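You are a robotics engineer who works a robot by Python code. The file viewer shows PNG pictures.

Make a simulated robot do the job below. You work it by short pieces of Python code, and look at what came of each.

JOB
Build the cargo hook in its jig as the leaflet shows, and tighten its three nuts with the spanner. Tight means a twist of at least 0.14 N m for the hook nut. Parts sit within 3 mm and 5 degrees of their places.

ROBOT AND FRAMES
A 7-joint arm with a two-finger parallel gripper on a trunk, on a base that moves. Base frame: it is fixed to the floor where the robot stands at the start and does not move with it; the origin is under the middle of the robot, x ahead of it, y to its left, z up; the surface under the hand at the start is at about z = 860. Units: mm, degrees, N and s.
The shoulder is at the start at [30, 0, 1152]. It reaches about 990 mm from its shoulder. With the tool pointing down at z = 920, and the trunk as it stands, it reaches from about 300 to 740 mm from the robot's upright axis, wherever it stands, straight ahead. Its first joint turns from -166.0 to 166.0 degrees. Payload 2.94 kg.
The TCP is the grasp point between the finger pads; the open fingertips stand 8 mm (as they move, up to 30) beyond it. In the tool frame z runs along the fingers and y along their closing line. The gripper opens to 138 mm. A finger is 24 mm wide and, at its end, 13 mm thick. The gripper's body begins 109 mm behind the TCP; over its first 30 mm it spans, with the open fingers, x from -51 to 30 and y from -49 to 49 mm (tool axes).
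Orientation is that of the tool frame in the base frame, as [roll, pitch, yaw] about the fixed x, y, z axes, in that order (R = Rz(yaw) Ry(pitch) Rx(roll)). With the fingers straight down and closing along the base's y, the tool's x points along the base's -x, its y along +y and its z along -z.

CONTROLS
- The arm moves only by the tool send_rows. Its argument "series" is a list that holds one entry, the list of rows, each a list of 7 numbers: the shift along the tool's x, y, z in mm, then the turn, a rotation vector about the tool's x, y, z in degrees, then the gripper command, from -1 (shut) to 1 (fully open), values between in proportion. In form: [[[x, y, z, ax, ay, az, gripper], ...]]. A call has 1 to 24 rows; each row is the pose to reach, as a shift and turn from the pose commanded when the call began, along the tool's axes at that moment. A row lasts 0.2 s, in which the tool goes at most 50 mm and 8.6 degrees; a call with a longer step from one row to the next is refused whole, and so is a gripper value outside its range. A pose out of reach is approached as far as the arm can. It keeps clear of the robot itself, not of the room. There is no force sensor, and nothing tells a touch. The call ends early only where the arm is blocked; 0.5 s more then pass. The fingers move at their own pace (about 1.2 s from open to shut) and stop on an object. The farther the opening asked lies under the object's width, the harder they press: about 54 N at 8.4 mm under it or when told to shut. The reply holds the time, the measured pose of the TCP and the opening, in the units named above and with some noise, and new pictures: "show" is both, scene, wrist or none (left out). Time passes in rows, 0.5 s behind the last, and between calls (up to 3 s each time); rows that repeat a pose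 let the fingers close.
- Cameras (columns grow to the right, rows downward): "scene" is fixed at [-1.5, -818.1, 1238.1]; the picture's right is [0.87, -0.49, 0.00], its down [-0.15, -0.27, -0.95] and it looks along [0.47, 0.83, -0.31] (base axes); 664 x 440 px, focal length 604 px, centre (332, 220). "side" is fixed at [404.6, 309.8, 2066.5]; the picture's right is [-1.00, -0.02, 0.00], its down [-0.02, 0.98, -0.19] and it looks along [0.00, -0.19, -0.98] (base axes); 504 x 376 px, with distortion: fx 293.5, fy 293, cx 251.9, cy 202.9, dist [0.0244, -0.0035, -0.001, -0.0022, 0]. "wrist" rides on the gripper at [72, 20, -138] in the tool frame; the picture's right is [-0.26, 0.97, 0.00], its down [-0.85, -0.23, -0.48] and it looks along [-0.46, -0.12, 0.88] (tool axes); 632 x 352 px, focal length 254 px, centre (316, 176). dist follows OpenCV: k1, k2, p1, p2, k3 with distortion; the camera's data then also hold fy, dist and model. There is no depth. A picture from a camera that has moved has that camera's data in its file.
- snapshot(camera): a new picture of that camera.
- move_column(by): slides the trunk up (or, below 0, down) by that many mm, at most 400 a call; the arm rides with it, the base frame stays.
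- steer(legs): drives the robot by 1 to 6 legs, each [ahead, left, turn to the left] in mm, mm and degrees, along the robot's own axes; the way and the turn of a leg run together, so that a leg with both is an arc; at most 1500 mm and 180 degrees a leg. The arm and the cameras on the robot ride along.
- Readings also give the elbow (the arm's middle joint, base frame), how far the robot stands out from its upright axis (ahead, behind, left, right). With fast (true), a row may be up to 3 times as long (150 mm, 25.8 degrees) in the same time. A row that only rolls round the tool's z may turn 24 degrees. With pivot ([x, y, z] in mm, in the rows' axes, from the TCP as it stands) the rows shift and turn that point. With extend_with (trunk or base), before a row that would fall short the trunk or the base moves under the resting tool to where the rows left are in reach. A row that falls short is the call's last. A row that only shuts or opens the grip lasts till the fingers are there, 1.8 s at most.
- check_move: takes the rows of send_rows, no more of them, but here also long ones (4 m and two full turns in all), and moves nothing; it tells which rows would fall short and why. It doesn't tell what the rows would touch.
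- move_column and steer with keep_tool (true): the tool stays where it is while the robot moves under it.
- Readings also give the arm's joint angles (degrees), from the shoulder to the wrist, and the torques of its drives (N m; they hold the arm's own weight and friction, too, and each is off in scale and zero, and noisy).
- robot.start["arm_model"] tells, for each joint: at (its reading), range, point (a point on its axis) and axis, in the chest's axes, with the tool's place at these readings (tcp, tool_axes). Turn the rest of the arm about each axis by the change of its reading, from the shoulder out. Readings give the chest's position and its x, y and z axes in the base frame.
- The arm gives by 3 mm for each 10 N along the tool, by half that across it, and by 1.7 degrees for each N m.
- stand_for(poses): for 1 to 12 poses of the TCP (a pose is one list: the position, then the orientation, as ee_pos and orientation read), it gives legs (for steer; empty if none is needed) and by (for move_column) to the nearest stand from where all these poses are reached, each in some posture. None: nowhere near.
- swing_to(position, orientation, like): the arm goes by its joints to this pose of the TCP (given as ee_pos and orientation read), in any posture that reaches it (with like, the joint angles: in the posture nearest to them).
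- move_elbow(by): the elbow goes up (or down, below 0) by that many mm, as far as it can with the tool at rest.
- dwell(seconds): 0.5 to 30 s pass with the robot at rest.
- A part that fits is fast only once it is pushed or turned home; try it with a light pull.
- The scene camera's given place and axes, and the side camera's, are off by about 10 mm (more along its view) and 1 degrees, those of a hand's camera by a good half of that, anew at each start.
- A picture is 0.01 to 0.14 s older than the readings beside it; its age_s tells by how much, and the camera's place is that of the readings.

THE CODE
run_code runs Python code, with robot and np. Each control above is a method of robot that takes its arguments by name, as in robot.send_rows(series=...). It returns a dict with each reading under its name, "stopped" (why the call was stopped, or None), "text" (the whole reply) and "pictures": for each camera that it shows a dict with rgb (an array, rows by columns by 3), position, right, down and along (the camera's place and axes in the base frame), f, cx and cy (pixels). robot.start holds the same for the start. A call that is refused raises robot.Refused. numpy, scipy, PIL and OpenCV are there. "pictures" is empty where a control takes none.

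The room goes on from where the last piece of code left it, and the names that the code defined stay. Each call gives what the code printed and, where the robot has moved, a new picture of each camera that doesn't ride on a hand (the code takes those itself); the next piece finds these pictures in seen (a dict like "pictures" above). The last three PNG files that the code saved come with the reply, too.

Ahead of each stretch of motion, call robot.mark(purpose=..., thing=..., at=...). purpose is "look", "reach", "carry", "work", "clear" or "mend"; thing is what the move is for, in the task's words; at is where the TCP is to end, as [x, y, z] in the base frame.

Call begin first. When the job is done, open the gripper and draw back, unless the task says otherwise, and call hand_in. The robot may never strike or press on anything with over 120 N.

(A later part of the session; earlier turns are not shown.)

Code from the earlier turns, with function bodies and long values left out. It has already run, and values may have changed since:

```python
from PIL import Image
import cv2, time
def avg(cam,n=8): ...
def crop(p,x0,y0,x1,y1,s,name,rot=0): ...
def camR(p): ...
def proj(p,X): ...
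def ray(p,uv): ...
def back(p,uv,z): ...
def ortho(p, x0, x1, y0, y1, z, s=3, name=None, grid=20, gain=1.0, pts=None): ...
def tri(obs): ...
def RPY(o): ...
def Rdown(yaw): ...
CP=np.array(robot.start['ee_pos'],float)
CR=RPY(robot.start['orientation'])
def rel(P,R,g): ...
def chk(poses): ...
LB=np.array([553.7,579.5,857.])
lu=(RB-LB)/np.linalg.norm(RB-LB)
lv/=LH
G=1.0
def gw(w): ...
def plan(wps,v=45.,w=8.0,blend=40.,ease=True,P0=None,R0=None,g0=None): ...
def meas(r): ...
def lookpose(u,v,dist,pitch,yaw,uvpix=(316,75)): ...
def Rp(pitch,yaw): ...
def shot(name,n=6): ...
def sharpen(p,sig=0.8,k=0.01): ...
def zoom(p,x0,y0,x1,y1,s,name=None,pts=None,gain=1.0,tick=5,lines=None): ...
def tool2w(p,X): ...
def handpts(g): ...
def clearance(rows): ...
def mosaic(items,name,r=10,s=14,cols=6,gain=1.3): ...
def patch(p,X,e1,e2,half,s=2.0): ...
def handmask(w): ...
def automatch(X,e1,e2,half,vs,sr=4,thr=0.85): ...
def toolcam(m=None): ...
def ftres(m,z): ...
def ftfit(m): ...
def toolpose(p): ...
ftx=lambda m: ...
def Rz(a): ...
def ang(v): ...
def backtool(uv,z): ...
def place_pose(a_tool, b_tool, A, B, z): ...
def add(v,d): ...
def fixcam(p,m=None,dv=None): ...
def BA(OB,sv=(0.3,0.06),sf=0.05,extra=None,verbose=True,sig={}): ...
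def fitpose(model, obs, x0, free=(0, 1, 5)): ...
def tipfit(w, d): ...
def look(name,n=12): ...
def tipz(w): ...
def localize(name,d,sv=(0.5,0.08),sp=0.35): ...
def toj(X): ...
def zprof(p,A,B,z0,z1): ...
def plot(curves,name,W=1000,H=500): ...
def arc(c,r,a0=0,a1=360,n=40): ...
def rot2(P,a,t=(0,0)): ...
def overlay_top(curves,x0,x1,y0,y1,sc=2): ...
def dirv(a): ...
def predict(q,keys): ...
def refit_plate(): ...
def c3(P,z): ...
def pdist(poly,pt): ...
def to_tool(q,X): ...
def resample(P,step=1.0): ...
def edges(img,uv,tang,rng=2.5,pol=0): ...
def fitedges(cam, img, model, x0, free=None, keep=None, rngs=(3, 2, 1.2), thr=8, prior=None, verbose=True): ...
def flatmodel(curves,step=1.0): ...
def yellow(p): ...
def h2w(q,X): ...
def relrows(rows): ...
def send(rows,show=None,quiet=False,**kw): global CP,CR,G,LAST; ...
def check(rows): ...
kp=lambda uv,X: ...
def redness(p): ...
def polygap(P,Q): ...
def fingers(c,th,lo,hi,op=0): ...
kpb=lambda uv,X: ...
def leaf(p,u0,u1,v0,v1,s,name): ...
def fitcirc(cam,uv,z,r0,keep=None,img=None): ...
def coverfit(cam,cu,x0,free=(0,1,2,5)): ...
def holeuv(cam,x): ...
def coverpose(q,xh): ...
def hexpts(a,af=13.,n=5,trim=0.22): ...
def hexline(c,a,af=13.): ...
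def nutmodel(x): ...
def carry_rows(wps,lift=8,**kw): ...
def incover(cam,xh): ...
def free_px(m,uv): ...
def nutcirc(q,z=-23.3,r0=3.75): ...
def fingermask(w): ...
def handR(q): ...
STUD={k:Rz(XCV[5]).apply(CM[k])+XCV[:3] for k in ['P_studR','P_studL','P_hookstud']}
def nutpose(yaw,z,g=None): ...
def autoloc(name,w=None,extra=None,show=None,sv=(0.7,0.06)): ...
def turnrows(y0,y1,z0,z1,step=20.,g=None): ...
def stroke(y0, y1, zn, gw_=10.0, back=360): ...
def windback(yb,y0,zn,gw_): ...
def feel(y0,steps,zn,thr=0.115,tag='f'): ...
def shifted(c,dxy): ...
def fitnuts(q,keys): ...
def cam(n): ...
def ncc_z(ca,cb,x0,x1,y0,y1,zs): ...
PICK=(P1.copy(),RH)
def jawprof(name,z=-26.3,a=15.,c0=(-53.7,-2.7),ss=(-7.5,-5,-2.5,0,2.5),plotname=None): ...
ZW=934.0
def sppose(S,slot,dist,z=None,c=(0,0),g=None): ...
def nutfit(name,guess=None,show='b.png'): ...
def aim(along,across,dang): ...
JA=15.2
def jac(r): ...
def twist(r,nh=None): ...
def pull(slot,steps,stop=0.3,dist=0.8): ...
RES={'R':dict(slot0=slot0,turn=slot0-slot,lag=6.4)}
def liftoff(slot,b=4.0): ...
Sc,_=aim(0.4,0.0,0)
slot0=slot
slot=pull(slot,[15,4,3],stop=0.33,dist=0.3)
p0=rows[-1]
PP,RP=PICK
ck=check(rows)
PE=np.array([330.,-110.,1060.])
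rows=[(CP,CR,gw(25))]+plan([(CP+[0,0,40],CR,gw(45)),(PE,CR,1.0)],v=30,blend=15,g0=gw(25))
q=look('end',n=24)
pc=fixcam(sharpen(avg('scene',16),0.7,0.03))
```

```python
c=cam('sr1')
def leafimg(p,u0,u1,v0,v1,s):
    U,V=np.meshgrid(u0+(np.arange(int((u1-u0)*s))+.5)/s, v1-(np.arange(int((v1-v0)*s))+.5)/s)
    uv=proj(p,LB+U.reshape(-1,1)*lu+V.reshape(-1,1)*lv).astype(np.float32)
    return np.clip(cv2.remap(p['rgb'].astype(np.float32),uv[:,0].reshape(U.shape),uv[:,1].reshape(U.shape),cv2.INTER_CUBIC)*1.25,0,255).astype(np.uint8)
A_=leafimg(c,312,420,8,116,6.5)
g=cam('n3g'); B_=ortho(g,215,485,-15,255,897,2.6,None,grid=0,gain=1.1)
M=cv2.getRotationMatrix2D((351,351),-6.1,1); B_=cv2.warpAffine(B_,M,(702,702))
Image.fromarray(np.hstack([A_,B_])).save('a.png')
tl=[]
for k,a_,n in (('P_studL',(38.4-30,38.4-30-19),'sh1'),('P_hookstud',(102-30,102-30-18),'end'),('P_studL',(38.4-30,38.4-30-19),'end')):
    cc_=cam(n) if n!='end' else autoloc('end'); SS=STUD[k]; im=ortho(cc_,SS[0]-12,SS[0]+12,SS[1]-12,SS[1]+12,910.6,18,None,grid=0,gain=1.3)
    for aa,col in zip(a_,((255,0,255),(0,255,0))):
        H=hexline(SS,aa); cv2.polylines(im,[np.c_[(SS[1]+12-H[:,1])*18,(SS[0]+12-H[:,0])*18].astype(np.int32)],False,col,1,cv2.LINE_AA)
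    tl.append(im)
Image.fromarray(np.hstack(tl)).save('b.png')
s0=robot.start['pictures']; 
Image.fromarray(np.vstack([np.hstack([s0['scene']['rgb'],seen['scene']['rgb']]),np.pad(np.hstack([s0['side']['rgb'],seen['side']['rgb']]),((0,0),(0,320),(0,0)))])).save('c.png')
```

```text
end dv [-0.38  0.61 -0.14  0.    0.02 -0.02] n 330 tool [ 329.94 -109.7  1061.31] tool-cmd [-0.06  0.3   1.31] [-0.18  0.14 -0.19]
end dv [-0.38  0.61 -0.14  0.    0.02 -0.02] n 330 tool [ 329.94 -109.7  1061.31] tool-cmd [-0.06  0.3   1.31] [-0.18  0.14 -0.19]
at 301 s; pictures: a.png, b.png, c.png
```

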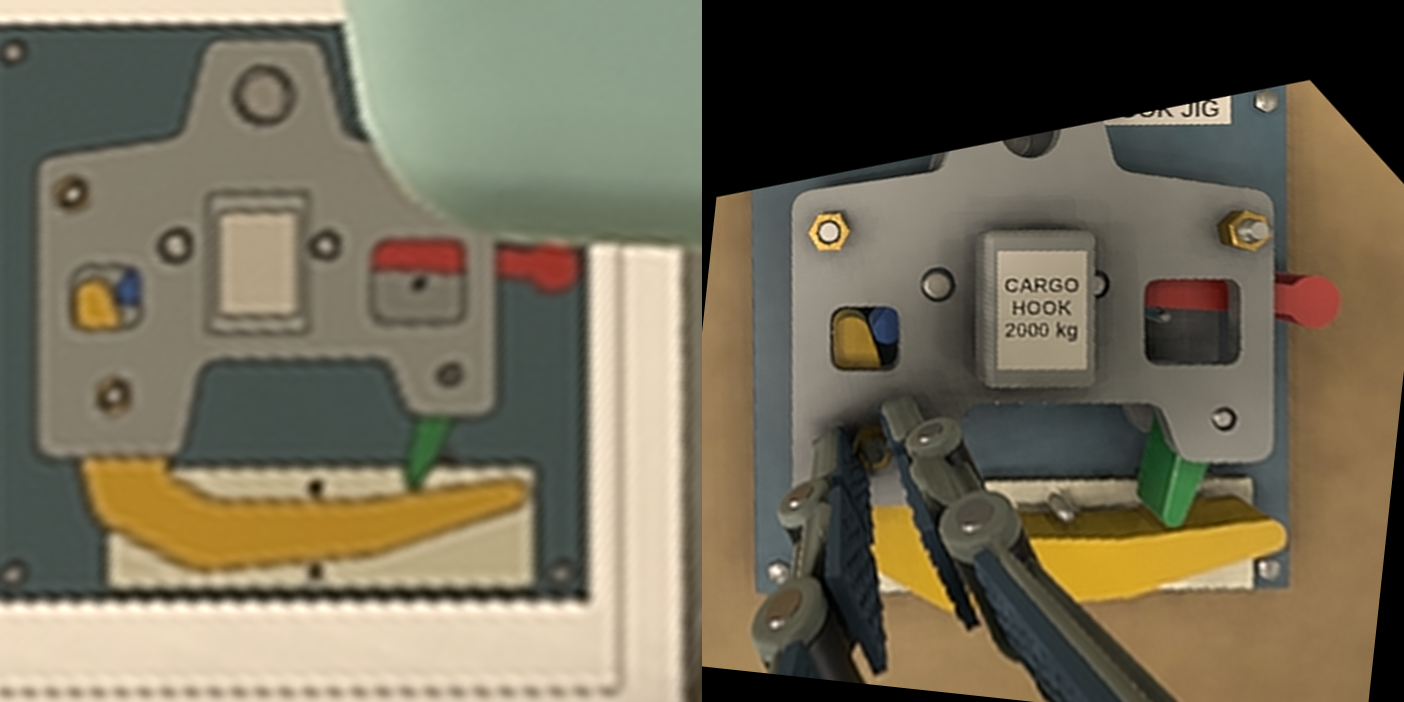

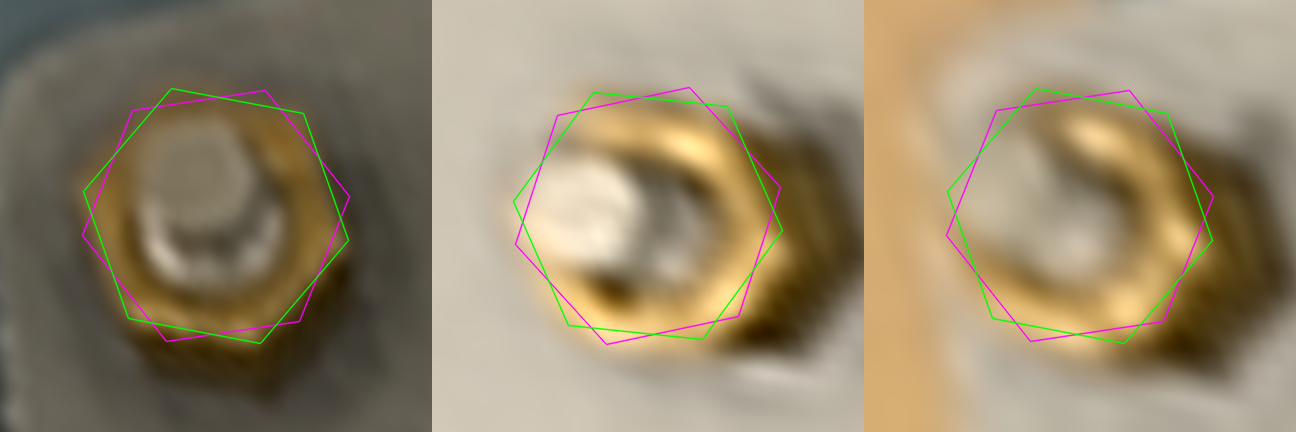

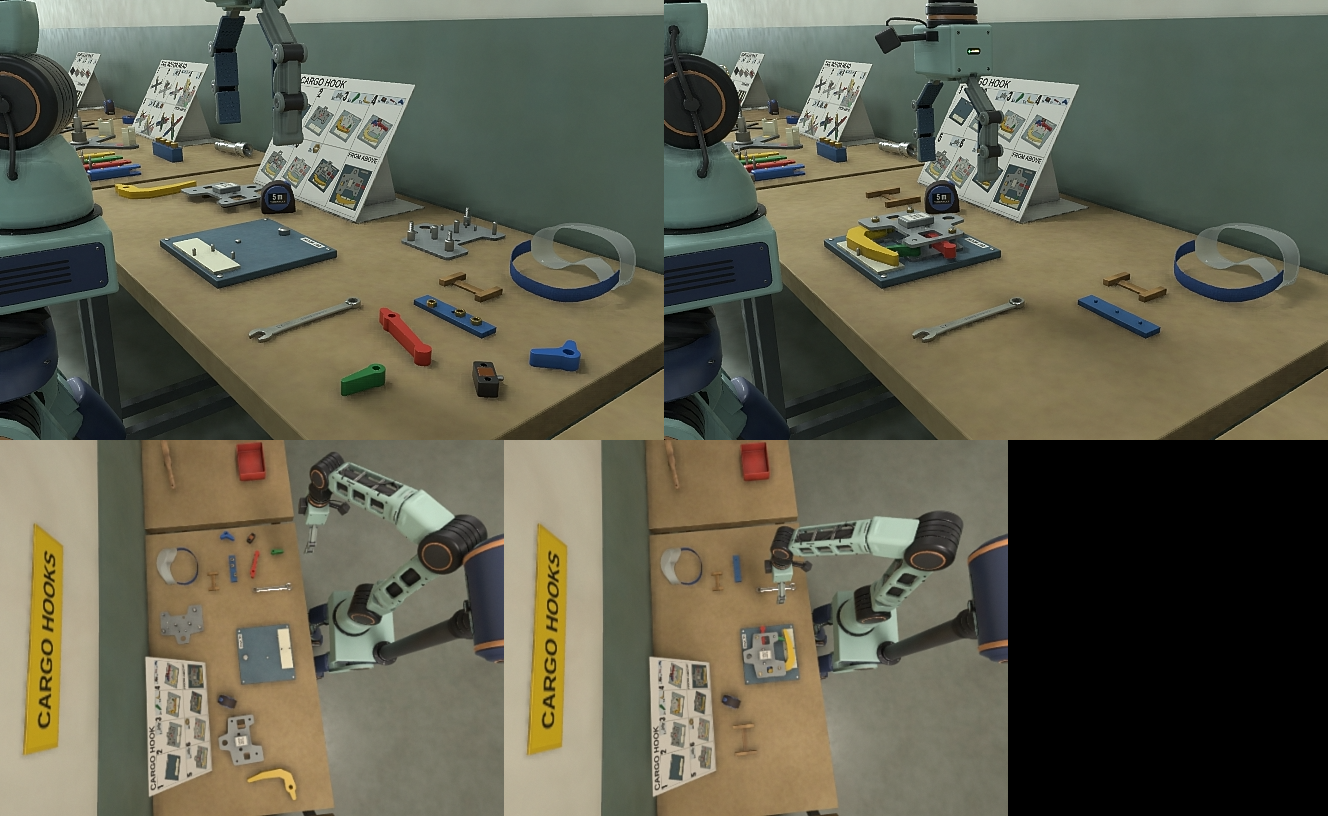

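Request:
hand_in()

```text
Handed in.
```

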